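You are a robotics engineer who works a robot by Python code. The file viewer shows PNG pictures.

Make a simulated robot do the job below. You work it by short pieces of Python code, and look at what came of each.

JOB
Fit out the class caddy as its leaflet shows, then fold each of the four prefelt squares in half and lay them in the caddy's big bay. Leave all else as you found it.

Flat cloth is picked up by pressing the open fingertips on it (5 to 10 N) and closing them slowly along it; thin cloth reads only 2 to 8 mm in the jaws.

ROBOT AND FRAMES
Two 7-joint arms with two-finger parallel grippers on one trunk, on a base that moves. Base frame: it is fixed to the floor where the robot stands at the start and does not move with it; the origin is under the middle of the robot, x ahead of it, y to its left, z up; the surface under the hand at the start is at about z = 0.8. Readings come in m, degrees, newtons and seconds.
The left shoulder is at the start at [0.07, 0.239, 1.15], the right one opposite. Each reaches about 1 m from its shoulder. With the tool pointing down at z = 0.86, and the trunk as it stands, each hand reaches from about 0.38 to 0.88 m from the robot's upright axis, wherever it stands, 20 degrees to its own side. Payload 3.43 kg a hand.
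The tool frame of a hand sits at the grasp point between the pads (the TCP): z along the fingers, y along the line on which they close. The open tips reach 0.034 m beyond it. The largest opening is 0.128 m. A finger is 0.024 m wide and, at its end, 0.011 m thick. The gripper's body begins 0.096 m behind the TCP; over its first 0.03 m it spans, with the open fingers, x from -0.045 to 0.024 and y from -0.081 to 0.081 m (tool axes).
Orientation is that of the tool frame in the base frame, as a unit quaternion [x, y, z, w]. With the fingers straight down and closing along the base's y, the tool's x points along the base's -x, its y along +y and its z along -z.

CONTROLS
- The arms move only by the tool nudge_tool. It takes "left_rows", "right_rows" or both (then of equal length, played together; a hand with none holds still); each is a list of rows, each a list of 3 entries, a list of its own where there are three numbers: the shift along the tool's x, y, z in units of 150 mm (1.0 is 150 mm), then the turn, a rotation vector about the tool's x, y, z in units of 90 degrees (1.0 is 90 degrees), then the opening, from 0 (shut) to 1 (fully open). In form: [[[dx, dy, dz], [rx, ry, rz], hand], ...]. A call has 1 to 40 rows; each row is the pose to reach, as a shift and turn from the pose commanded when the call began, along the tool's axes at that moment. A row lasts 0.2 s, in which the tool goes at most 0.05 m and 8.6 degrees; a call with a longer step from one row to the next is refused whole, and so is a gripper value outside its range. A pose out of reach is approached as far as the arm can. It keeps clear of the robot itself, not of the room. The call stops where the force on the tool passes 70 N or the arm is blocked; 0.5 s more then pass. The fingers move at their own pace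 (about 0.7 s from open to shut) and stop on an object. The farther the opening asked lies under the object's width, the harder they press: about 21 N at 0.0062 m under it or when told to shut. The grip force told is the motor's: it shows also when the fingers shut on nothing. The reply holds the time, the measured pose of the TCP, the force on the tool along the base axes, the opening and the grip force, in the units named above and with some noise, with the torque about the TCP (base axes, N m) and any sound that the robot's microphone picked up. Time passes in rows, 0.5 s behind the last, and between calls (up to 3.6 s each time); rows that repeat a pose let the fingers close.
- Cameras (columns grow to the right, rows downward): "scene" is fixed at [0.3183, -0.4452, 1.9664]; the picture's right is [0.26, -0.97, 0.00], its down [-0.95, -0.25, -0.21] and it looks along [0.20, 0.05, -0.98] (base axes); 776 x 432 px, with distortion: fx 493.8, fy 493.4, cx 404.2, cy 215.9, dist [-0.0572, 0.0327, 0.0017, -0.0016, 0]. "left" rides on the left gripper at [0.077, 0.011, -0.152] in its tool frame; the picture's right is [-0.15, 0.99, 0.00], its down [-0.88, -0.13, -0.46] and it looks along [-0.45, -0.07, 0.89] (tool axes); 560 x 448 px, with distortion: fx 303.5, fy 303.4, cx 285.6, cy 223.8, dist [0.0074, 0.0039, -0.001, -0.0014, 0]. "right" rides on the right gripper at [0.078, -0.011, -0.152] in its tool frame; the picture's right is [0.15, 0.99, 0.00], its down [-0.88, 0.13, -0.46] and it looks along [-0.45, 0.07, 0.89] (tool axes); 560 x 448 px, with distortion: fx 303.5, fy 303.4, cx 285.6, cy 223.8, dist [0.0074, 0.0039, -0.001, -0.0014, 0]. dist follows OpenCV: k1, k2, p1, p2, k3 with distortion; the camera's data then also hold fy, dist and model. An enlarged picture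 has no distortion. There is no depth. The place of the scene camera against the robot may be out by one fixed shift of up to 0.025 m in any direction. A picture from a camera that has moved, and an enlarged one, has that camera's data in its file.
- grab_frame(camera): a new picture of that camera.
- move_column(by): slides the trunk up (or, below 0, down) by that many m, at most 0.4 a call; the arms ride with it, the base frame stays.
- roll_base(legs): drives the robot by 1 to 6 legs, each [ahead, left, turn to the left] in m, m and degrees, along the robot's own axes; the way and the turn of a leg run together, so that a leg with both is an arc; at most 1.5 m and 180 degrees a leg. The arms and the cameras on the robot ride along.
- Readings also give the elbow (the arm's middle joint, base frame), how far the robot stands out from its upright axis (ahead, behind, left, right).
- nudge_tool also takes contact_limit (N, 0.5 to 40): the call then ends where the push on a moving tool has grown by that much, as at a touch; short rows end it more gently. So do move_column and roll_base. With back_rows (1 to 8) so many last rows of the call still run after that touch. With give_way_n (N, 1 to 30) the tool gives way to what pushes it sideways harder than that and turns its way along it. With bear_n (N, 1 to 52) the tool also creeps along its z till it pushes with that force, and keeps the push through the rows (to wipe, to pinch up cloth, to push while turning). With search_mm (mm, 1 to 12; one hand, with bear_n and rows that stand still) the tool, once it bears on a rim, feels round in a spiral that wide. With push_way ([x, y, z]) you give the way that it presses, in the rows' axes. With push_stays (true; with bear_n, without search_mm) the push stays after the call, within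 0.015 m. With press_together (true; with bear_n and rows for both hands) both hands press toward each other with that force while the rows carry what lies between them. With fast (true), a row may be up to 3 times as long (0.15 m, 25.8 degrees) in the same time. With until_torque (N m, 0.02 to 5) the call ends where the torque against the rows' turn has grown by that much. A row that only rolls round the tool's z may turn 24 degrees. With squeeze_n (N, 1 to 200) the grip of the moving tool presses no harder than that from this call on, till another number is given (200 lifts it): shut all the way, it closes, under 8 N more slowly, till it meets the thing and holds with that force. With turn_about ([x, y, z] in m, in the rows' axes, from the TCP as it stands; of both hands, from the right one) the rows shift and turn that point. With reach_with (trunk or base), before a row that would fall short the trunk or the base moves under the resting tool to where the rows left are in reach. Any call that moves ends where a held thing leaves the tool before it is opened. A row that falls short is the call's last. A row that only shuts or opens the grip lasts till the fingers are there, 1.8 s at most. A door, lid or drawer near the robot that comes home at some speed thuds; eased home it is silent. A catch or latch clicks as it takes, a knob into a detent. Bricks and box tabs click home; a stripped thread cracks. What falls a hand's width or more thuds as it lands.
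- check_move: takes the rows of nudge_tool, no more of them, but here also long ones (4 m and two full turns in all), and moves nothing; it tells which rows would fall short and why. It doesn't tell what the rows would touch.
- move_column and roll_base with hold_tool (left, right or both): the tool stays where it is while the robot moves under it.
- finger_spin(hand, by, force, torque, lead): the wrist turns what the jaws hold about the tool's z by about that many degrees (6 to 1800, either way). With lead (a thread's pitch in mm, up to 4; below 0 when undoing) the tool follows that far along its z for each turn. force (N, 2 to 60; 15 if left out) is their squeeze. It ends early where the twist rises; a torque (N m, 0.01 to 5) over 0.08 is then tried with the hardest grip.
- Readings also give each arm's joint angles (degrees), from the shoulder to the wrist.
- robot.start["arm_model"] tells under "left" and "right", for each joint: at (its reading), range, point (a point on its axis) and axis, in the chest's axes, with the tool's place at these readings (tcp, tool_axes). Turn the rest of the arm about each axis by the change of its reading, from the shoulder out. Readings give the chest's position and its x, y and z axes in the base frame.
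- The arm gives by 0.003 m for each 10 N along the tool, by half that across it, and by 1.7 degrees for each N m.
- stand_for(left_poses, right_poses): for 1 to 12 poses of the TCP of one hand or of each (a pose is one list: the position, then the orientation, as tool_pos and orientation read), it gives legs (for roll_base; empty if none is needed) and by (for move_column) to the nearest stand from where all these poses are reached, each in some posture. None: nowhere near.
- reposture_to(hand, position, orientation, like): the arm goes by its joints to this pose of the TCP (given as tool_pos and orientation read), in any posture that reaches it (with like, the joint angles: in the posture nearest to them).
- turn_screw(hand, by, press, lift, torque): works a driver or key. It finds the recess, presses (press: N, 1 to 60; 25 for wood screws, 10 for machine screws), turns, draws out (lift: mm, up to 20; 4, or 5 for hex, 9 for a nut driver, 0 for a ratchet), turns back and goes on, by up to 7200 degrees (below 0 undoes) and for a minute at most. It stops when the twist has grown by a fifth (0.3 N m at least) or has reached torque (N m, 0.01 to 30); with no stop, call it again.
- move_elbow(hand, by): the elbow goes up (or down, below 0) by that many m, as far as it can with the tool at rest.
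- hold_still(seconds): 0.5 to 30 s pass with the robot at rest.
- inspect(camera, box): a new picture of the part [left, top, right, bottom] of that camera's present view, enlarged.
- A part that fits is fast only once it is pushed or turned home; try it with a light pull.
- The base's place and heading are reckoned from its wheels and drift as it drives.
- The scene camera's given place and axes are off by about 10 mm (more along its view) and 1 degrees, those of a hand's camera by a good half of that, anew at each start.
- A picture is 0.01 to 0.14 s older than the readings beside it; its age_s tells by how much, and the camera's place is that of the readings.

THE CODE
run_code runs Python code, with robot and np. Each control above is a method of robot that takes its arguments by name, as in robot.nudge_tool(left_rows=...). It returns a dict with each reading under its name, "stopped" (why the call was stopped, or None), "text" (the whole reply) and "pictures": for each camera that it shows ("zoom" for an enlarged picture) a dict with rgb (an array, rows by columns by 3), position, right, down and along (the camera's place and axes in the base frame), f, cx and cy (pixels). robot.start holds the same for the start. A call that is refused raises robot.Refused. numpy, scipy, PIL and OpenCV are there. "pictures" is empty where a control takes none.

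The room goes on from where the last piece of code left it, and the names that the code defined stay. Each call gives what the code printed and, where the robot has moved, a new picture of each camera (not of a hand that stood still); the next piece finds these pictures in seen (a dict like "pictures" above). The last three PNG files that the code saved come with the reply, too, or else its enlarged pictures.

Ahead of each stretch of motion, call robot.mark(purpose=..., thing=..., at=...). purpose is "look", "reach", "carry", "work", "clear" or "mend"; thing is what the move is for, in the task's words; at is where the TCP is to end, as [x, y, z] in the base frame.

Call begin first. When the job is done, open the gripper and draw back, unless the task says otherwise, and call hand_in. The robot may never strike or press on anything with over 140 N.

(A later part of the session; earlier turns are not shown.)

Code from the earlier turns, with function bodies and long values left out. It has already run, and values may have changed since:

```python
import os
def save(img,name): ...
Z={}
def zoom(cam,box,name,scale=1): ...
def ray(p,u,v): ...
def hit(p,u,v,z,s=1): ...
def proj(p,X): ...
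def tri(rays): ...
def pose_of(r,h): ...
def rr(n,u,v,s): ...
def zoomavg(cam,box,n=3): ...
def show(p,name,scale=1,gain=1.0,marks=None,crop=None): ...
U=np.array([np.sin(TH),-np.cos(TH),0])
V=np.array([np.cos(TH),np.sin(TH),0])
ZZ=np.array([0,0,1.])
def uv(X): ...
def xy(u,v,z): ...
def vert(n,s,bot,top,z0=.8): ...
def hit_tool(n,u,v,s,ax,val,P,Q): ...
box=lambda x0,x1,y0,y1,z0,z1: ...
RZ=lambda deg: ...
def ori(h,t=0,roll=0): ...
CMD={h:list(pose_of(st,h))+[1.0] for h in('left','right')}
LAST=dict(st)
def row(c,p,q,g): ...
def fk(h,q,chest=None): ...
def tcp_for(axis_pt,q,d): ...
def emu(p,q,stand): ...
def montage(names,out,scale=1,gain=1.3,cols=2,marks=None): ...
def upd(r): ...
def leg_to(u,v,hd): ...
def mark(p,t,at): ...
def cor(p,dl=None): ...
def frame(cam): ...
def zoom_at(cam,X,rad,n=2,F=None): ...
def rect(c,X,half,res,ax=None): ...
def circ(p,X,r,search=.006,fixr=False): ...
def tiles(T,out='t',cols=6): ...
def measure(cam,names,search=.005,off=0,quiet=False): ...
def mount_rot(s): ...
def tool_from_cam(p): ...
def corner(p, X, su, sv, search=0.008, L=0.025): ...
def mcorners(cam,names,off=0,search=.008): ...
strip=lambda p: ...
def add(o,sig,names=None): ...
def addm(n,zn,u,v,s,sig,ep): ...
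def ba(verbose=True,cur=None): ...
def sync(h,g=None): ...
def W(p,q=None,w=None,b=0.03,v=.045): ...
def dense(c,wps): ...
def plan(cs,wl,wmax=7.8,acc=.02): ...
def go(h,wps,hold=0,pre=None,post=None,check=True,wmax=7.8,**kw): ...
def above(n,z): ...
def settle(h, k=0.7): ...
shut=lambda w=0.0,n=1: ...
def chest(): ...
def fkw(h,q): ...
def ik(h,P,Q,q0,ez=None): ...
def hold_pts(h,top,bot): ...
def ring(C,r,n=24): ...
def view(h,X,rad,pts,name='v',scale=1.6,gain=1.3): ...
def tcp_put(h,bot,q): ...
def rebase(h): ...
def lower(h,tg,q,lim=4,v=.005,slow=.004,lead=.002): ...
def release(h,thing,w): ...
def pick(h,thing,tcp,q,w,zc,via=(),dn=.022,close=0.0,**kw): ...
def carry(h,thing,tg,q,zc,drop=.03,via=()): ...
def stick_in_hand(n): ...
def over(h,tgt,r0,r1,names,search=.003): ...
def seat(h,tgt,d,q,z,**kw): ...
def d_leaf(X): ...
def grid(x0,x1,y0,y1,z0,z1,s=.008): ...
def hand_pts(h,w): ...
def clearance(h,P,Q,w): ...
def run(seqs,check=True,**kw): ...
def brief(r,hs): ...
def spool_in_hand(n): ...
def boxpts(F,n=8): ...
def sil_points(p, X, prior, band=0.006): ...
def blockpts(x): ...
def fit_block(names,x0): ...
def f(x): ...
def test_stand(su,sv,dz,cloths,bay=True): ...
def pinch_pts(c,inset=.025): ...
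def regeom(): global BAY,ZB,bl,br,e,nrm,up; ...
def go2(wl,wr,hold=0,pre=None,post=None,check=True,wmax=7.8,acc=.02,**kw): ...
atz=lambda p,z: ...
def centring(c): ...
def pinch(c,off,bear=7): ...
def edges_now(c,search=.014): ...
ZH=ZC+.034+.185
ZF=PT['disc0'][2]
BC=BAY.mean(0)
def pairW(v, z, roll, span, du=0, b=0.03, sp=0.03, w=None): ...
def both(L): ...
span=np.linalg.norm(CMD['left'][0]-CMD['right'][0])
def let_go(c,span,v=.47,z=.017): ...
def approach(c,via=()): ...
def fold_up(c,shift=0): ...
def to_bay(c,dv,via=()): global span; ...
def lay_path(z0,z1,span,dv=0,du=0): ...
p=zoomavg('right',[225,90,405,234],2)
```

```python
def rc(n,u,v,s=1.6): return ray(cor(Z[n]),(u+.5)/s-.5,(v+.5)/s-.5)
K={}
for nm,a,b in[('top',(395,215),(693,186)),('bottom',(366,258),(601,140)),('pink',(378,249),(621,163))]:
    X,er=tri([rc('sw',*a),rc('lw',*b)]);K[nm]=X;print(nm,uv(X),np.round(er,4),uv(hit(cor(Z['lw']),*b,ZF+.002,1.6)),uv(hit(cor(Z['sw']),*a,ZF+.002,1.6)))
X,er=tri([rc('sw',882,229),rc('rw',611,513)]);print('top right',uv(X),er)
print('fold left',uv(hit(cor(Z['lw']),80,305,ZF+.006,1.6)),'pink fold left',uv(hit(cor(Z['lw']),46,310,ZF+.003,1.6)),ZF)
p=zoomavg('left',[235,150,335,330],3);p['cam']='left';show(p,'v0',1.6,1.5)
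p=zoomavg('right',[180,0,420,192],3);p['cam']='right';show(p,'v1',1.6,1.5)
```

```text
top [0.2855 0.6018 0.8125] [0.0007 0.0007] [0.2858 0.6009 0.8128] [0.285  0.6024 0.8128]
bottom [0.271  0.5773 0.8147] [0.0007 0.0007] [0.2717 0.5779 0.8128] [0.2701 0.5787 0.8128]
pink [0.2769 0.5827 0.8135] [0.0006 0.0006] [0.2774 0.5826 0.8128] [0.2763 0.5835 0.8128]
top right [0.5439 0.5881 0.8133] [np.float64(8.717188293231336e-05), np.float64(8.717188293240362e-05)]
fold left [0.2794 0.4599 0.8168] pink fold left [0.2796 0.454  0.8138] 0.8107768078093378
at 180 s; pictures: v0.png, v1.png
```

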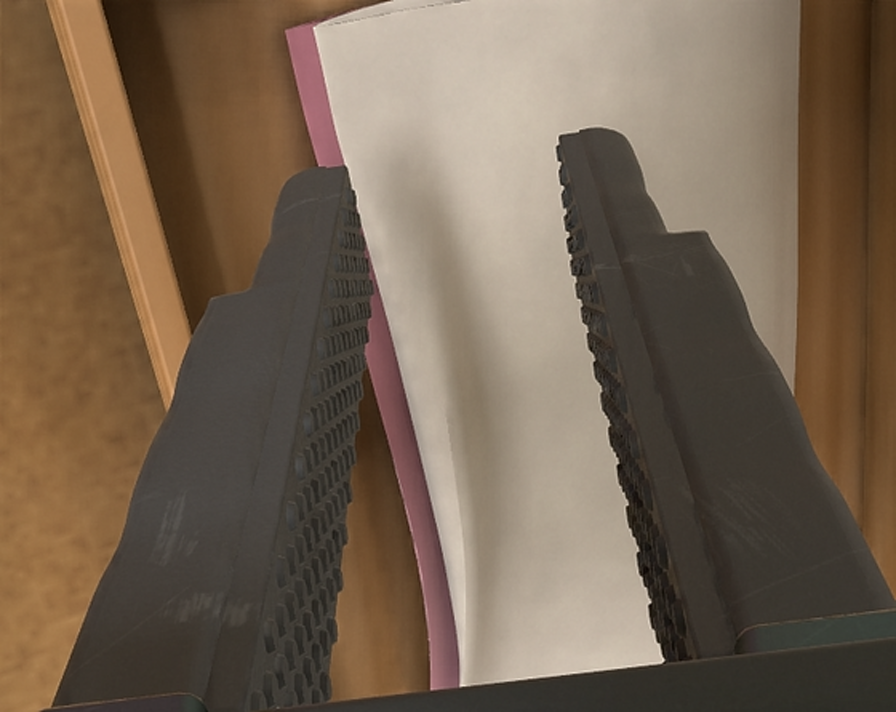

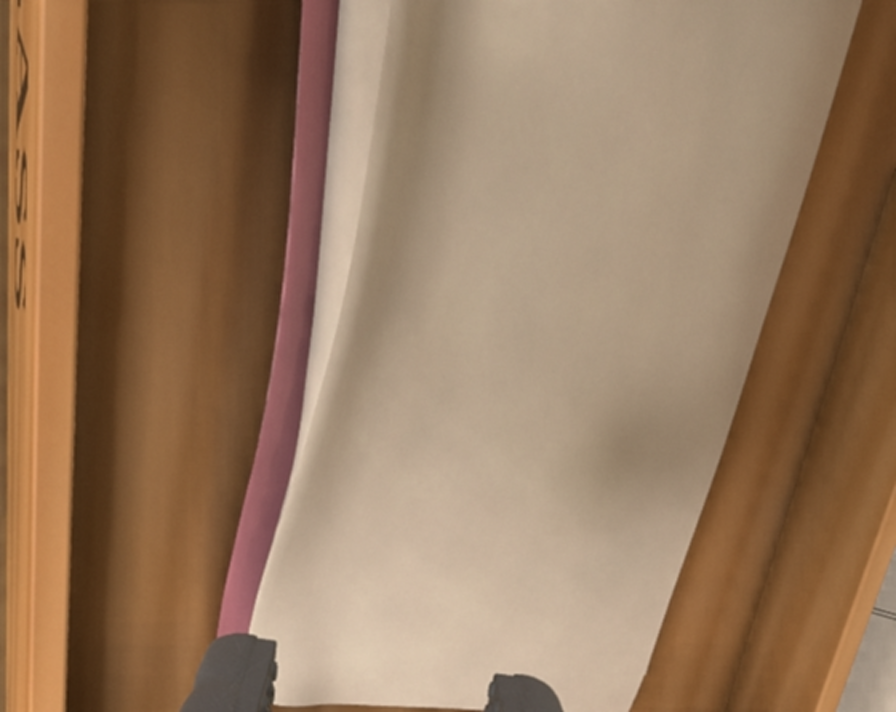

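```python
qm=ori(-90,0,-30);edge=np.array([0,-.010,.0335])
def at_edge(u,v,z): return xy(u,v,z)-qm.apply(edge)
mark('mend','white prefelt square',at_edge(.288,.58,ZF+.001))
settle('left',.6)
r=go('left',[W(at_edge(.300,.5975,ZF+.06),qm,.0,b=.035),W(at_edge(.300,.5975,ZF+.018),b=0),W(at_edge(.300,.5975,ZF+.004),v=.012)],hold=1)
p=zoomavg('left',[170,100,370,260],2);p['cam']='left';show(p,'v0',1.6,1.5)
```

```text
rows 9
left clear leaf/wall/table [0.078 0.279 0.017]
left t 181.9 uvz [0.3    0.5895 0.8489] err mm [-0.   0.1  0.1] deg [ 0.11 -0.17 -0.15] F [ 0.2 -0.5 -0.1] w 0.0 gf 15.3 j [  74  -18 -104   71   48  -80    9]
at 182 s; pictures: scene, left, v0.png
```

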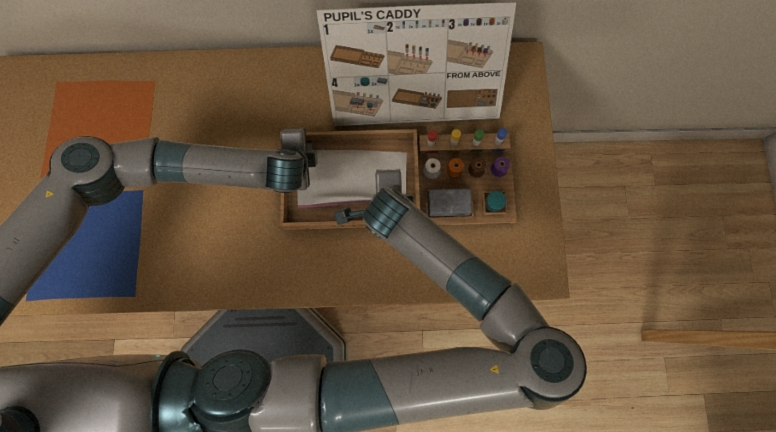

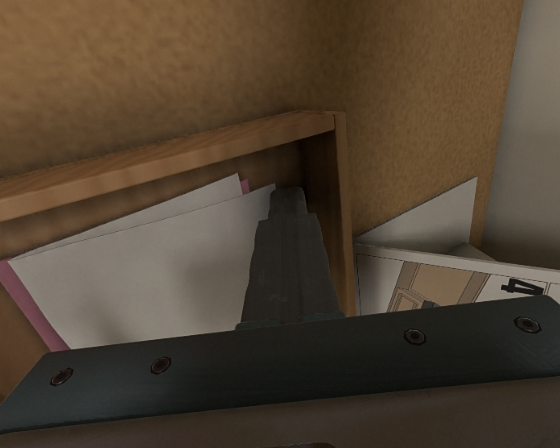

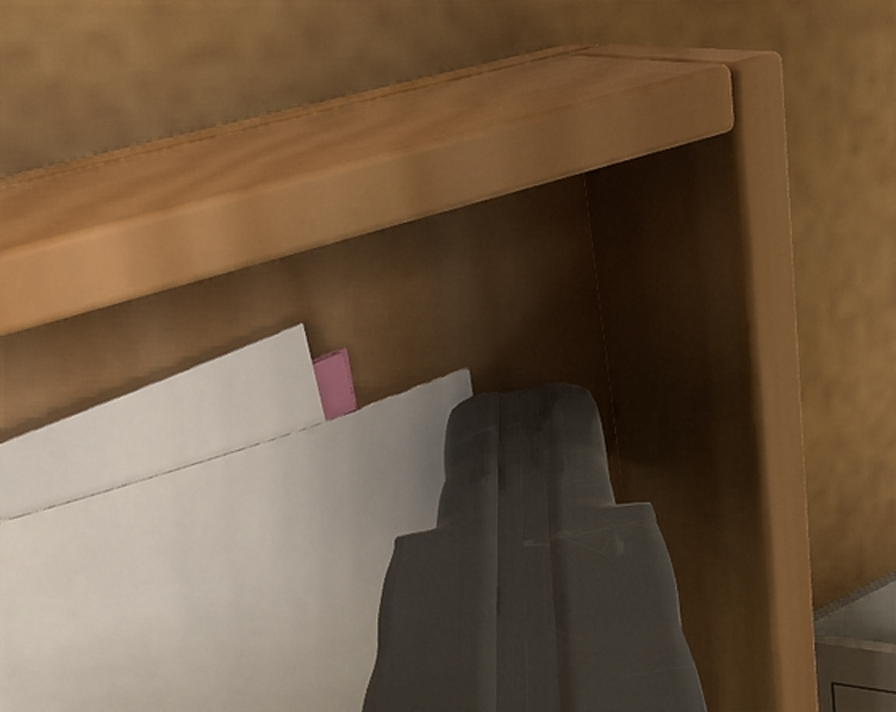

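```python
settle('left',.7)
a=at_edge(.300,.5955,ZF+.0018);b=at_edge(.2880,.5785,ZF+.0018)
sq=[(a,qm,0.0)]*4+[(a+(b-a)*t,qm,0.0) for t in(.06,.18,.33,.5,.67,.82,.94,1)]
r=run({'left':sq},bear_n=4)
p=zoomavg('left',[170,100,370,260],2);p['cam']='left';show(p,'v0',1.6,1.5)
p=zoom_at('scene',atz(BC,.82),.15,3);show(p,'v2',1.6,1.3)
```

```text
left clear leaf/wall/table [0.078 0.281 0.014]
left t 184.7 uvz [0.2891 0.5727 0.8477] err mm [1.1 2.3 1.1] deg [ 0.6  -0.4  -0.19] F [1.8 1.6 9. ] w 0.0 gf 15.5 j [  74  -17 -104   77   46  -82   12]
at 185 s; pictures: scene, left, v0.png, v2.png
```

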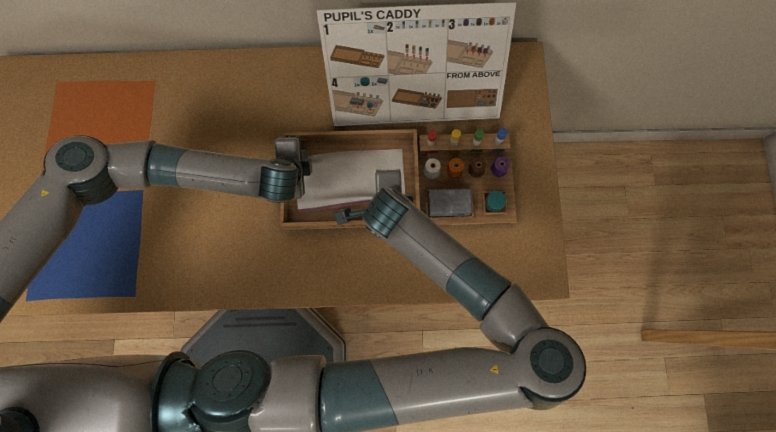

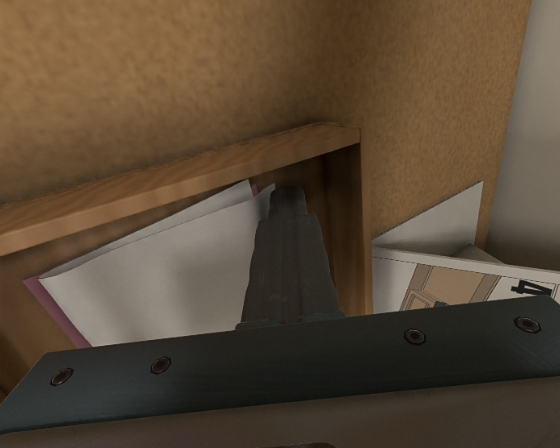

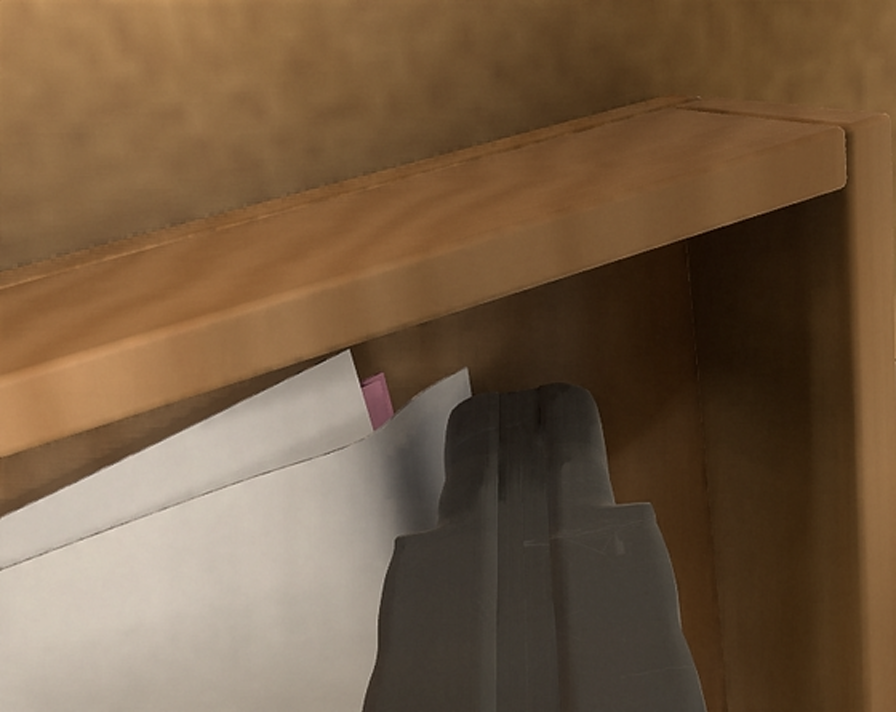

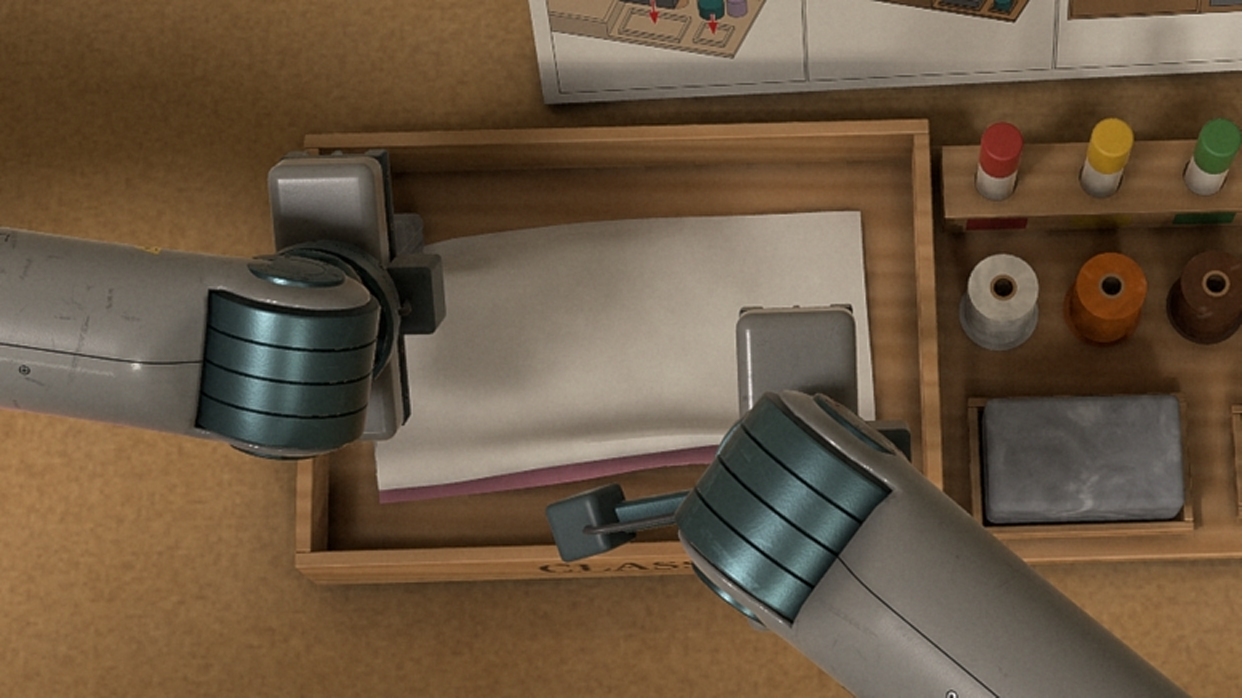

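```python
sync('left');c=CMD['left']
mark('clear','white prefelt square',c[0]+.075*ZZ)
r=go('left',[W(c[0]+.02*ZZ-.002*V,b=.01,v=.015),W(c[0]+.09*ZZ-.03*V-.01*U,ori(-90,0,-22),.03,v=.035)])
p=zoom_at('scene',atz(BC,.82),.15,3);Z['sw']=p;show(p,'v2',1.6,1.3)
p=zoomavg('left',[130,90,350,266],2);p['cam']='left';Z['lw']=p;show(p,'v0',1.6,1.3)
```

```text
rows 5
left clear leaf/wall/table [0.1   0.297 0.026]
left t 186.4 uvz [0.2786 0.5429 0.9343] err mm [-0.4  0.2 -3.4] deg [-0.58  0.62 -0.01] F [ 0.4 -1.2 -0.8] w 0.0304 gf 0.0 j [ 80 -14 -95  84  60 -91   9]
at 186 s; pictures: scene, left, v2.png, v0.png
```

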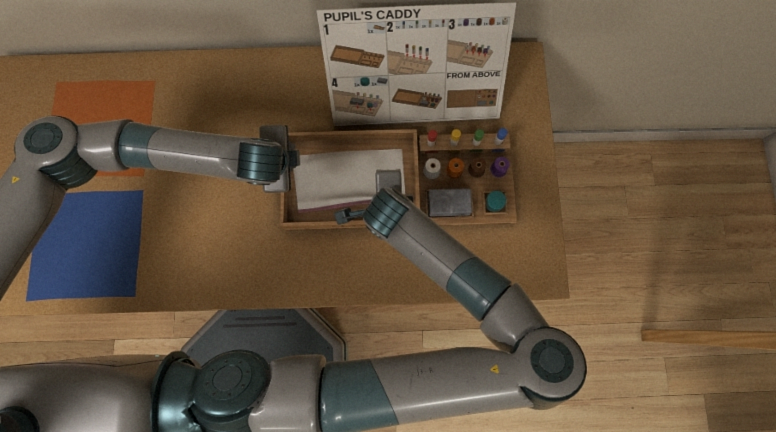

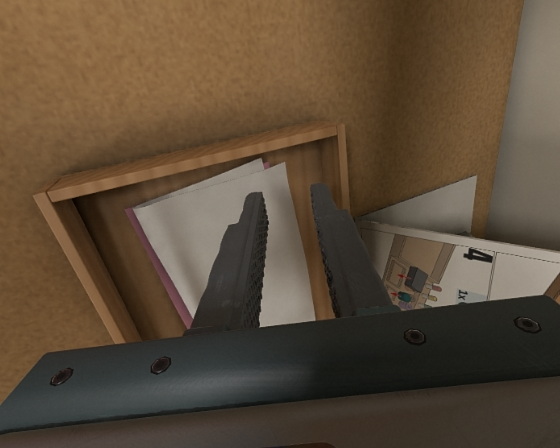

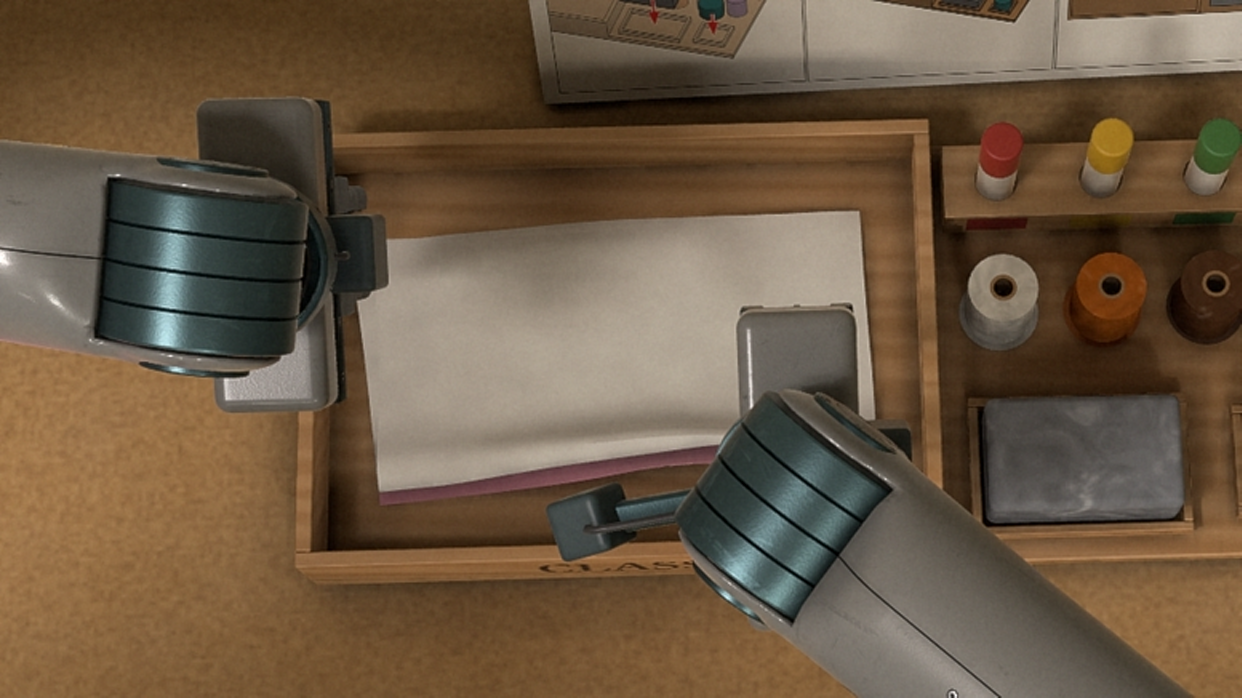

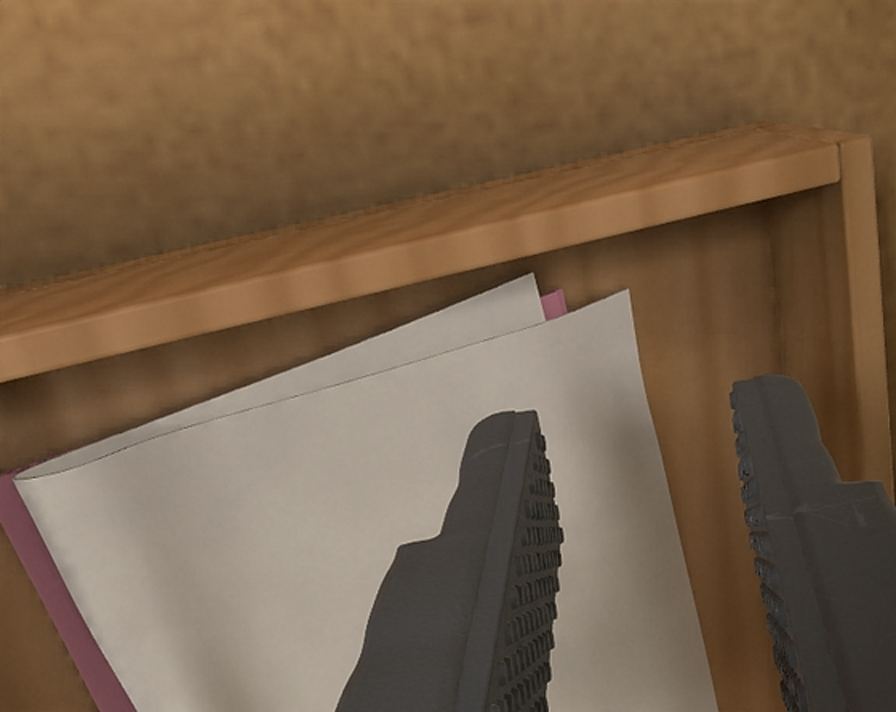

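```python
c_=cor(Z['lw'])
T_=hit(c_,629,289,ZF+.0015,1.6);B_=hit(c_,533,273,ZF+.0035,1.6);P_=hit(c_,562,290,ZF+.0025,1.6);F_=hit(c_,13,478,ZF+.006,1.6)
print(uv(T_),uv(B_),uv(P_),uv(F_),'gap',np.linalg.norm((T_-B_)[:2]),'top',np.linalg.norm(T_-F_),'bottom',np.linalg.norm(B_-F_))
c_=cor(Z['sw']);print('far edge',[uv(hit(c_,u,v,ZF+.002,1.6)).round(3) for u,v in[(390,240),(650,218),(860,211)]],'near',[uv(hit(c_,u,v,ZF+.003,1.6)).round(3) for u,v in[(381,504),(700,462)]])
```

```text
[0.2747 0.5881 0.8123] [0.2653 0.5655 0.8143] [0.2709 0.5718 0.8133] [0.2802 0.4502 0.8168] gap 0.024503848237754856 top 0.13810557626242492 bottom 0.11628602082872284
far edge [array([0.283, 0.588, 0.813]), array([0.42 , 0.597, 0.813]), array([0.532, 0.599, 0.813])] near [array([0.281, 0.444, 0.814]), array([0.445, 0.463, 0.814])]
at 186 s; pictures: none, as the robot has not moved
```

```python
W0=.036
sync('left')
r=approach('blue',via=[(W(xy(.0,.46,.935),ori(-90,0,-8),W0,b=.1,v=.045),W(xy(.215,.45,.935),ori(-90,0,-8),W0,b=.1,v=.045))])
off=centring('blue')
for h in('left','right'):
    P,Q=tool_from_cam(frame(h));print(h,uv(P),np.degrees(uv(Q.apply([0,0,1]))[:2]))
p=zoom_at('scene',atz(BC,.82),.15,3);show(p,'v2',1.6,1.3)
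```

```text
rows 20
left clear leaf/wall/table [0.16  0.319 0.005]
right clear leaf/wall/table [0.219 0.393 0.005]
left t 192.0 uvz [-0.3398  0.378   0.8353] err mm [-0.8 -2.8 -1.2] deg [-0.02 -0.16  0.27] F [-0.4 -1.   7.3] w 0.0343 gf 2.6 j [  68   75 -100  132   64  -72  -27]
right t 192.0 uvz [-0.1295  0.3852  0.8361] err mm [ 0.   0.9 -0.4] deg [-0.16  0.02 -0.14] F [-0.1  0.2  0.4] w 0.0361 gf 0.0 j [  68   -6  -97  100 -113   90   18]
left blueFL [-1.1  1.3]
left blueBL [-0.8 -0.9]
left edge len 0.2583 middle is off by mm 2.9
right blueFR [-1.7  0.8]
right blueBR [-1.9  0.7]
right edge len 0.2605 middle is off by mm 0.1
left [-0.3392  0.3772  0.8353] [ 0.0485 -0.0242]
right [-0.1301  0.3852  0.8359] [ 0.0327 -0.0835]
at 192 s; pictures: scene, right, left, v2.png
```

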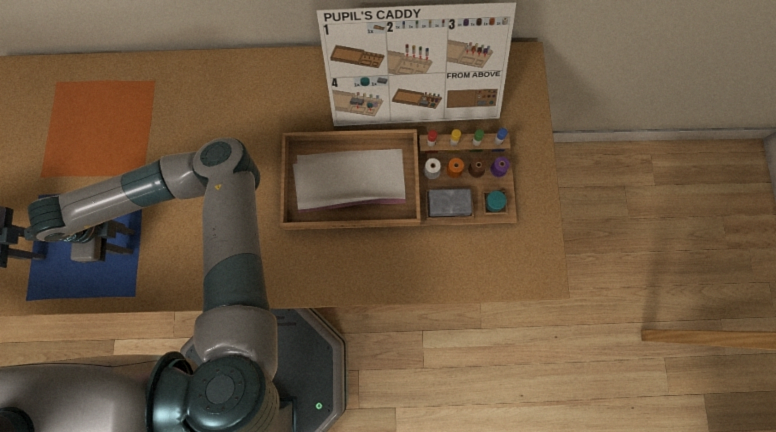

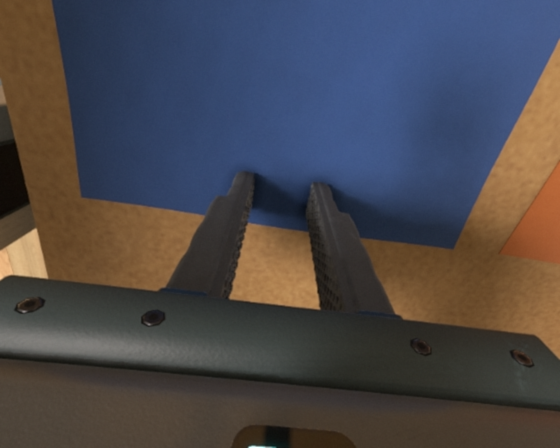

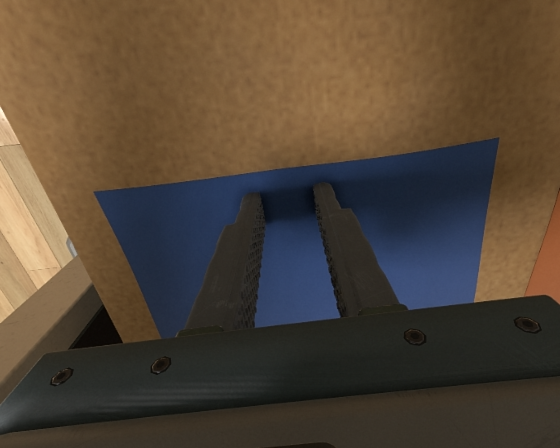

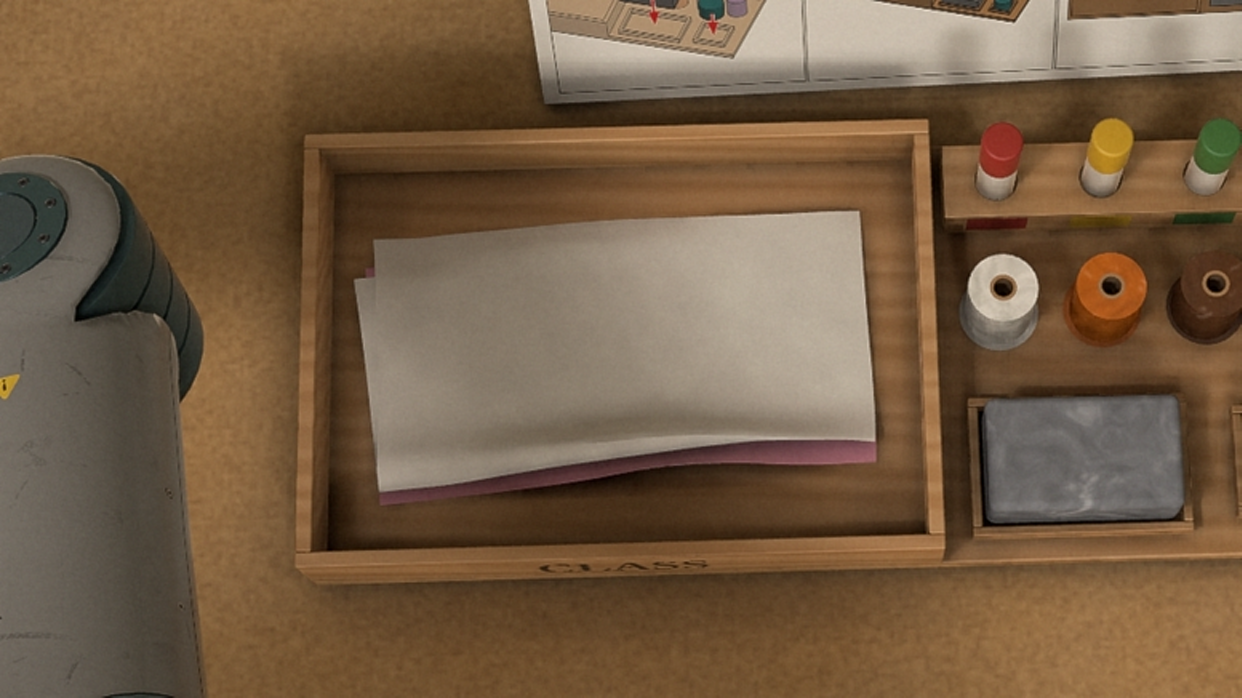

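```python
def pinch(c,off,bear=8):
    mark('work',c+' prefelt square',CMD['right'][0]-.002*ZZ)
    ws=[W0]*4+[.030,.025,.020,.015,.010,.005,0,0,0]
    sq={}
    for h in('left','right'):
        sync(h);p=CMD[h][0]+np.clip(off.get(h,0),-.003,.003)*V;sq[h]=[(p,CMD[h][1],w/.128) for w in ws]
    return run(sq,bear_n=bear)
r=pinch('blue',{})
edges_now('blue')
p=zoomavg('left',[200,120,380,264],2);p['cam']='left';show(p,'v0',1.6,2)
p=zoomavg('right',[170,20,420,220],2);p['cam']='right';show(p,'v1',1.6,1.6)
```

```text
left clear leaf/wall/table [0.721 0.444 0.004]
right clear leaf/wall/table [0.53  0.437 0.005]
left t 196.2 uvz [-0.3393  0.3781  0.8353] err mm [0.5 0.1 0. ] deg [ 0.23 -0.11 -0.09] F [-0.9 -0.5  8.7] w 0.0 gf 16.2 j [  68   75 -100  132   64  -71  -27]
right t 196.2 uvz [-0.1299  0.3849  0.8355] err mm [-0.4 -0.3 -0.6] deg [ 0.32 -0.04  0.  ] F [1.  1.  8.2] w 0.0022 gf 21.0 j [  68   -6  -97  100 -113   90   18]
left blueFL [3.4 4.1]
left blueBL [ 4.5 -3.3]
left front/back half [0.1235 0.1295]
right blueFR [ 2.4 17.1]
right blueBR [  3.  -15.4]
right front/back half [0.1139 0.1142]
at 196 s; pictures: scene, right, left, v0.png, v1.png
```

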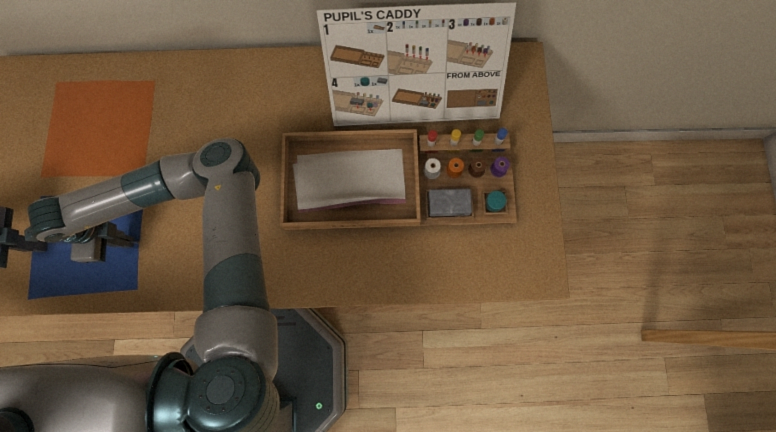

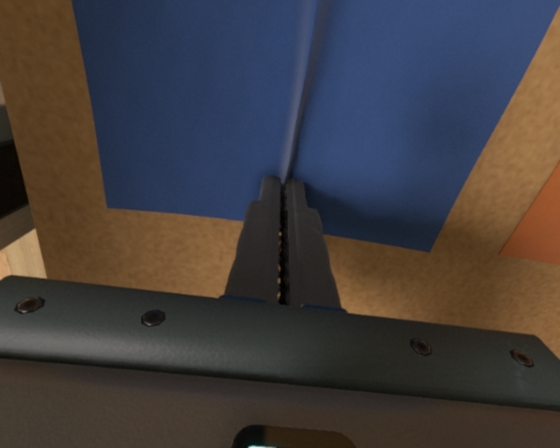

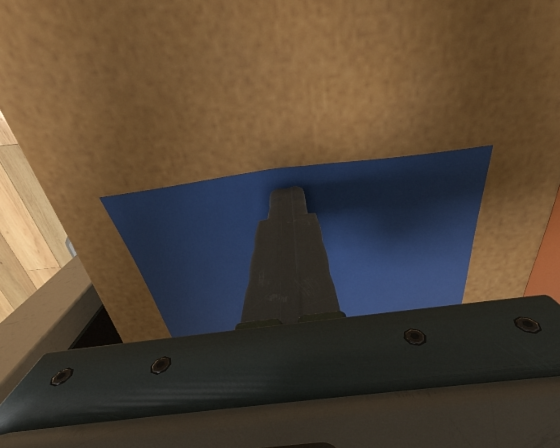

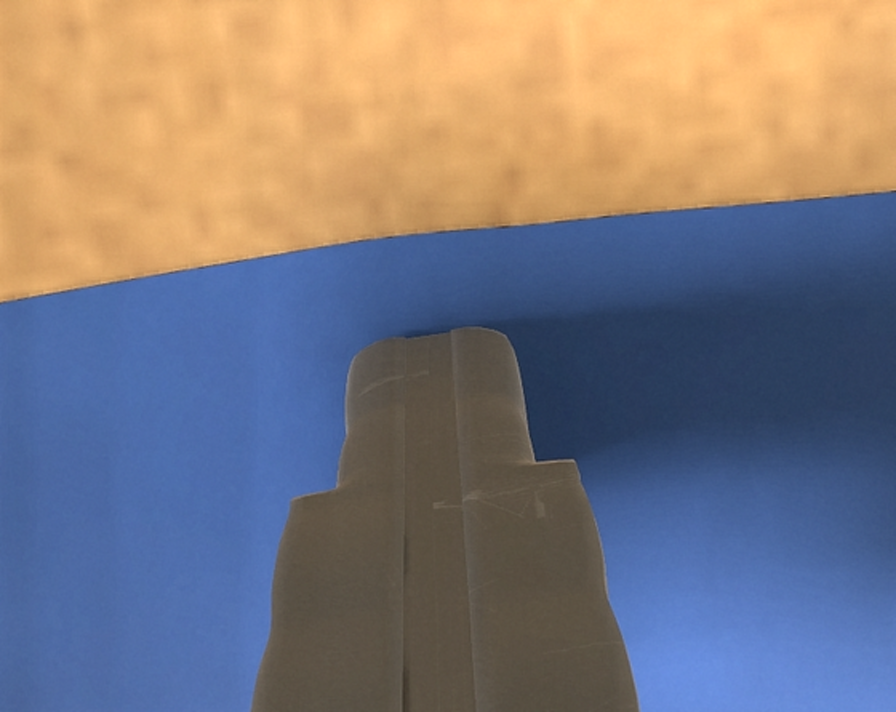

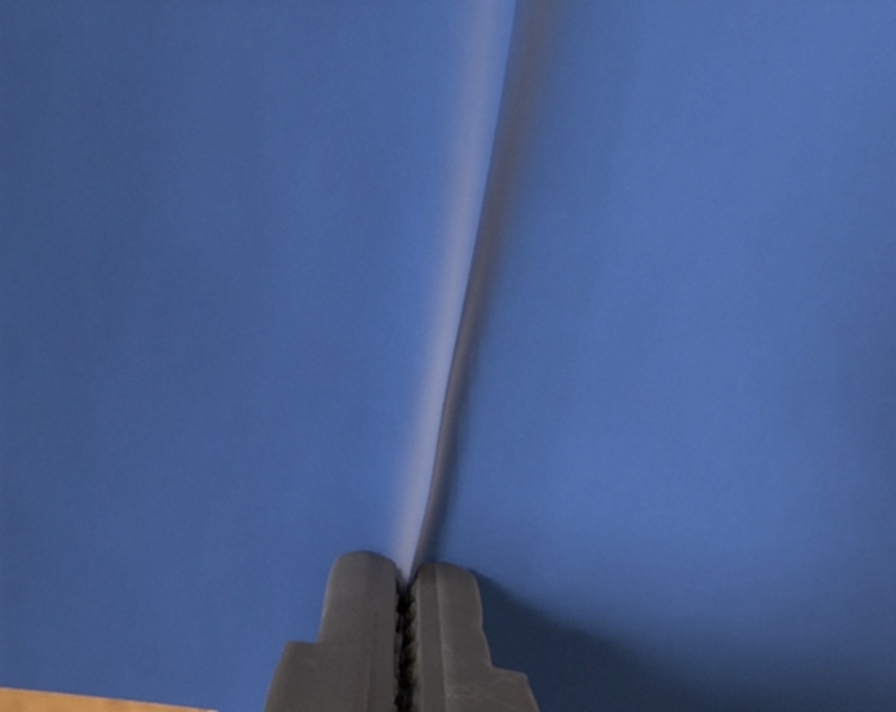

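```python
sync('left');c=CMD['left'];mark('mend','blue prefelt square',c[0]+.003*V)
p0=c[0].copy();qL=ori(-90+pinch_pts('blue')[2])
sq=[(p0+.006*ZZ,c[1],0),(p0+.014*ZZ+.001*V,qL,.012/.128),(p0+.018*ZZ+.003*V,qL,.03/.128),(p0+.016*ZZ+.003*V,qL,.042/.128),(p0+.011*ZZ+.003*V,qL,.042/.128),(p0+.007*ZZ+.003*V,qL,.042/.128)]
r=run({'left':sq})
P,Q=pose_of(LAST,'left');tip=P+Q.apply([0,0,.034])
oo={**mcorners('left',['blueFL'],off=.008*V,search=.012),**mcorners('left',['blueBL'],off=-.008*V,search=.012)};os.remove('c_left.png')
print([(o_['C']-tip)@Q.apply([0,1,0]) for o_ in oo.values()],tip[2])
p=zoomavg('left',[200,120,380,264],2);p['cam']='left';show(p,'v0',1.6,2)
```

```text
left clear leaf/wall/table [0.72  0.442 0.01 ]
left t 198.8 uvz [-0.3374  0.3809  0.8393] err mm [ 1.9 -0.1 -3. ] deg [-0.09 -0.07  0.18] F [-0.1  0.2 -0.1] w 0.042 gf 0.1 j [ 68  74 -99 132  65 -72 -27]
left blueFL [4.1 3.4]
left blueBL [ 4.4 -3.4]
[np.float64(-0.12690525606410763), np.float64(0.12687985215960024)] 0.8053000679639112
at 199 s; pictures: scene, left, v0.png
```

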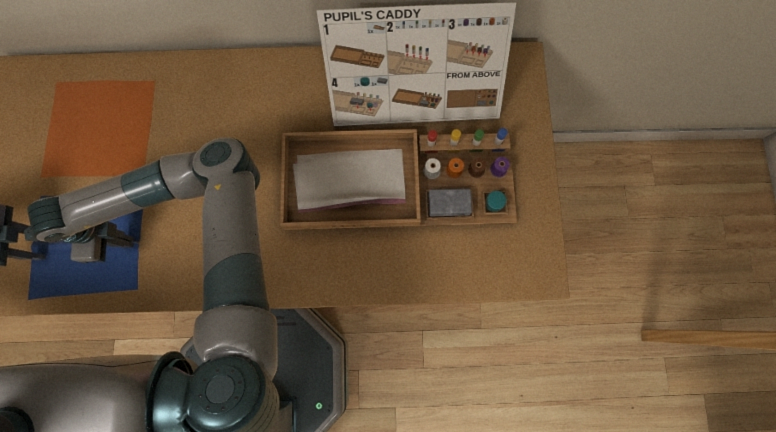

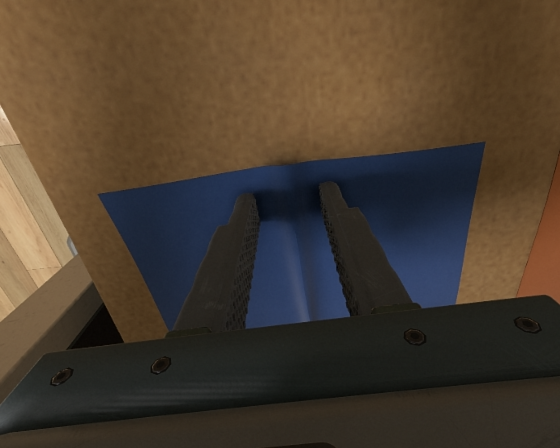

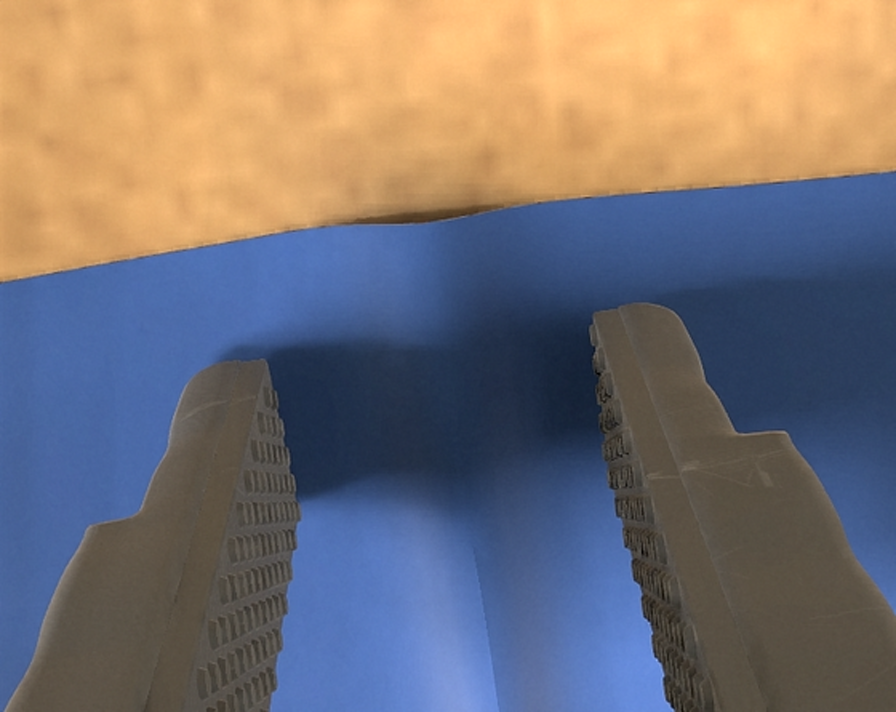

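```python
sync('left');c=CMD['left'];mark('mend','blue prefelt square',c[0]-.004*ZZ)
p=c[0]-.002*ZZ
r=run({'left':[(p,c[1],w/.128) for w in [.042]*4+[.036,.030,.025,.020,.015,.010,.005,0,0,0]]},bear_n=8)
print(r['right_gripper_width'],r['right_grip_force'],r['right_force'])
edges_now('blue')
p=zoomavg('left',[200,120,380,264],2);p['cam']='left';show(p,'v0',1.6,2)
```

```text
left clear leaf/wall/table [0.718 0.441 0.006]
left t 200.8 uvz [-0.3373  0.3813  0.8355] err mm [ 0.1  0.4 -1.8] deg [-0.02 -0.16 -0.07] F [0.2 0.1 1.3] w 0.0282 gf 0.5 j [ 68  74 -99 132  64 -72 -27]
!! stopped in row 6 (left hand): the held thing left the tool; the commanded pose is now the measured one ['stopped in row 6 (left hand): the held thing left the tool; the commanded pose is now the measured one']
0.0022 21.2 [0.5, -0.2, 1.8]
left blueFL [1.5 9.4]
left blueBL [ 4.3 -4.6]
left front/back half [0.1212 0.1253]
right blueFR [ 0.7 16.5]
right blueBR [  3.1 -15.4]
right front/back half [0.1144 0.1143]
at 201 s; pictures: scene, left, v0.png
```

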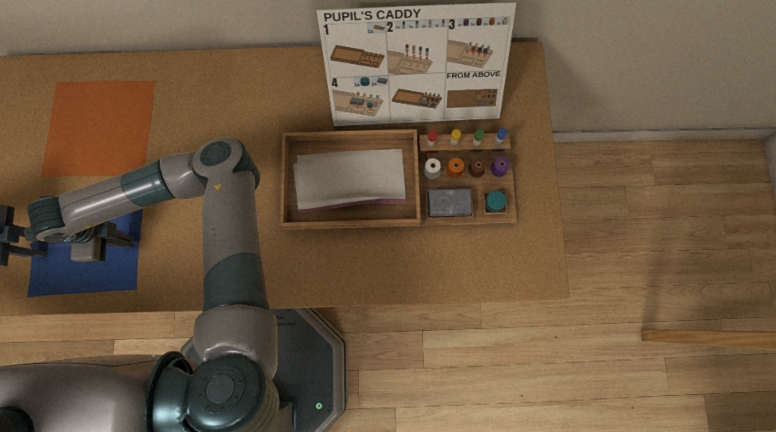

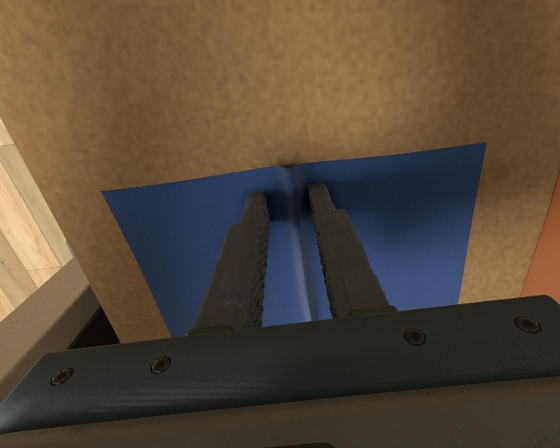

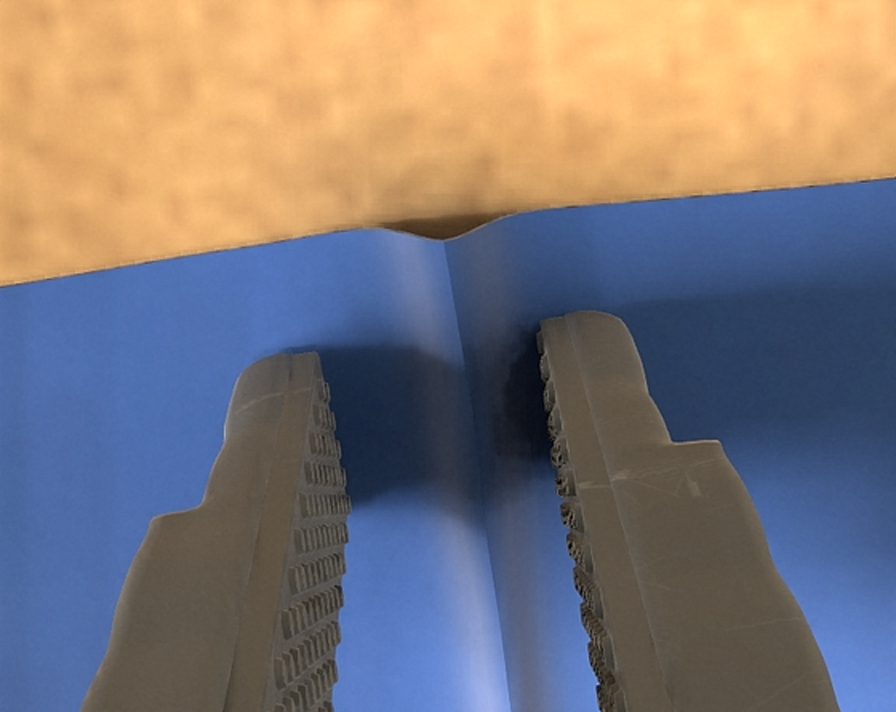

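```python
sync('left');c=CMD['left']
r=run({'left':[(c[0]+.001*V,c[1],w/.128) for w in [.0282]*3+[.022,.016,.010,.005,0,0,0]]},bear_n=7)
print(r['right_gripper_width'],r['right_grip_force'],r['right_force'])
edges_now('blue')
p=zoomavg('left',[200,120,380,264],2);p['cam']='left';show(p,'v0',1.6,2)
```

```text
left clear leaf/wall/table [0.717 0.44  0.004]
left t 208.3 uvz [-0.3372  0.3832  0.8353] err mm [ 0.   0.9 -0.2] deg [ 0.32 -0.04 -0.09] F [1.4 1.9 7.2] w 0.0044 gf 4.7 j [ 67  74 -98 132  64 -72 -28]
0.0022 20.9 [0.1, -0.2, 2.0]
left blueFL [-3.5 21. ]
left blueBL [  0.9 -12.6]
left front/back half [0.1116 0.1152]
right blueFR [-3.8 15.7]
right blueBR [ -0. -14.]
right front/back half [0.1152 0.1156]
at 208 s; pictures: scene, left, v0.png
```

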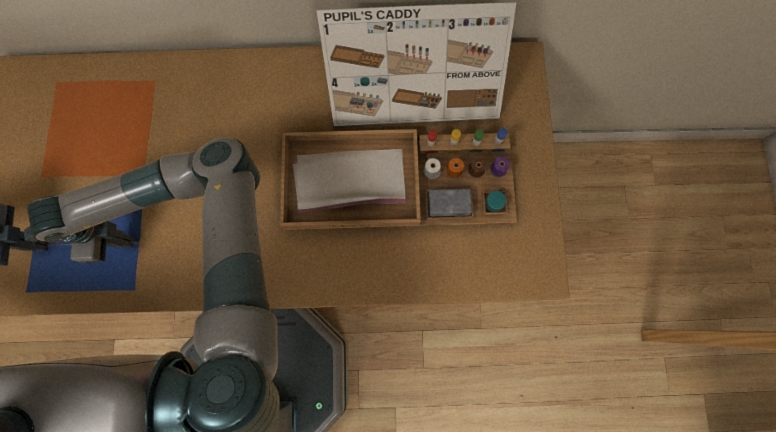

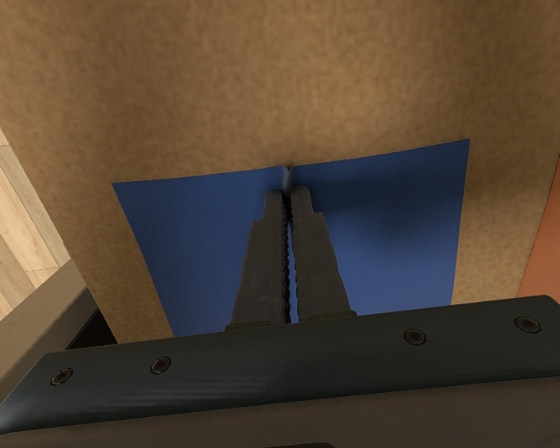

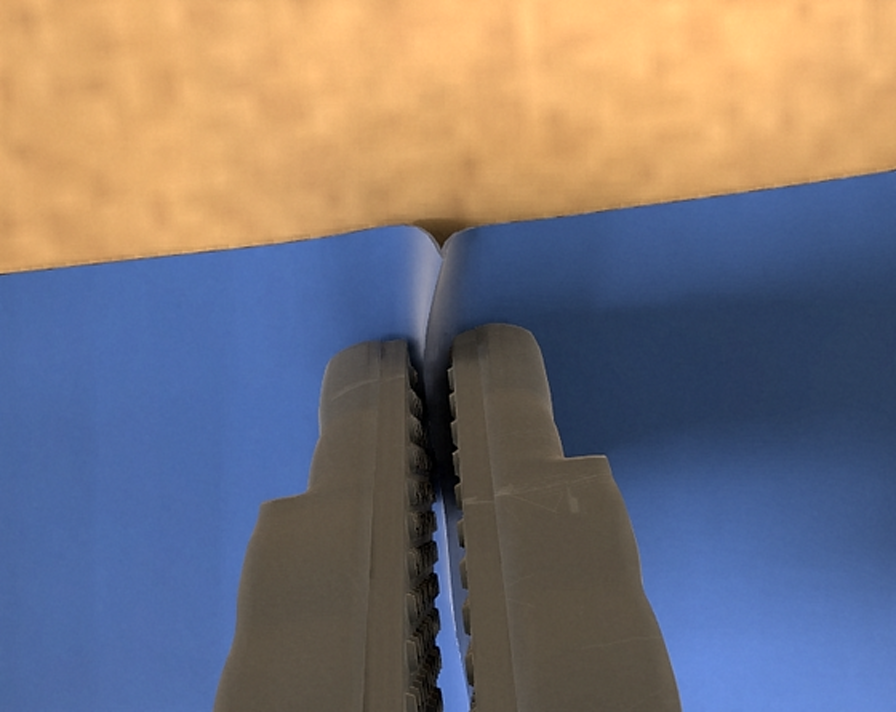

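```python
def firm():
    for i in range(3):
        if all(LAST[h+'_grip_force']>12 for h in('left','right')): break
        r=upd(robot.hold_still(seconds=1.5));print([(r[h+'_gripper_width'],r[h+'_grip_force']) for h in('left','right')])
    assert all(.001<LAST[h+'_gripper_width']<.006 for h in('left','right'))
mark('work','blue prefelt square',atz(CMD['right'][0],ZH))
firm()
for h in('left','right'): sync(h,0)
r=fold_up('blue',.03*V)
p=zoomavg('left',[230,110,340,198],3);p['cam']='left';show(p,'v0',1.6,1.6)
mid=(CMD['left'][0]+CMD['right'][0])/2
p=zoom_at('scene',mid-.11*ZZ+.05*U,.12,2)
if p: show(p,'v2',1.3,1.5)
```

```text
[(0.0044, 5.0), (0.0022, 21.0)]
[(0.0044, 5.2), (0.0022, 20.9)]
[(0.0044, 5.1), (0.0022, 21.2)]
rows 9
left clear leaf/wall/table [0.719 0.41  0.014]
right clear leaf/wall/table [0.533 0.407 0.014]
left t 215.2 uvz [-0.3374  0.4127  1.0189] err mm [-0.1 -0.5 -2.6] deg [-0.25 -0.05 -0.  ] F [-0.1 -0.1 -0.4] w 0.0022 gf 21.3 j [ 85  76 -83 134  91 -92 -31]
right t 215.2 uvz [-0.1301  0.4145  1.0213] err mm [ 0.1 -0.6 -0.2] deg [0.09 0.07 0.  ] F [0.3 0.  0.2] w 0.0022 gf 20.7 j [ 85  -7 -84 103 -94  98  19]
at 216 s; pictures: scene, right, left, v0.png, v2.png
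```

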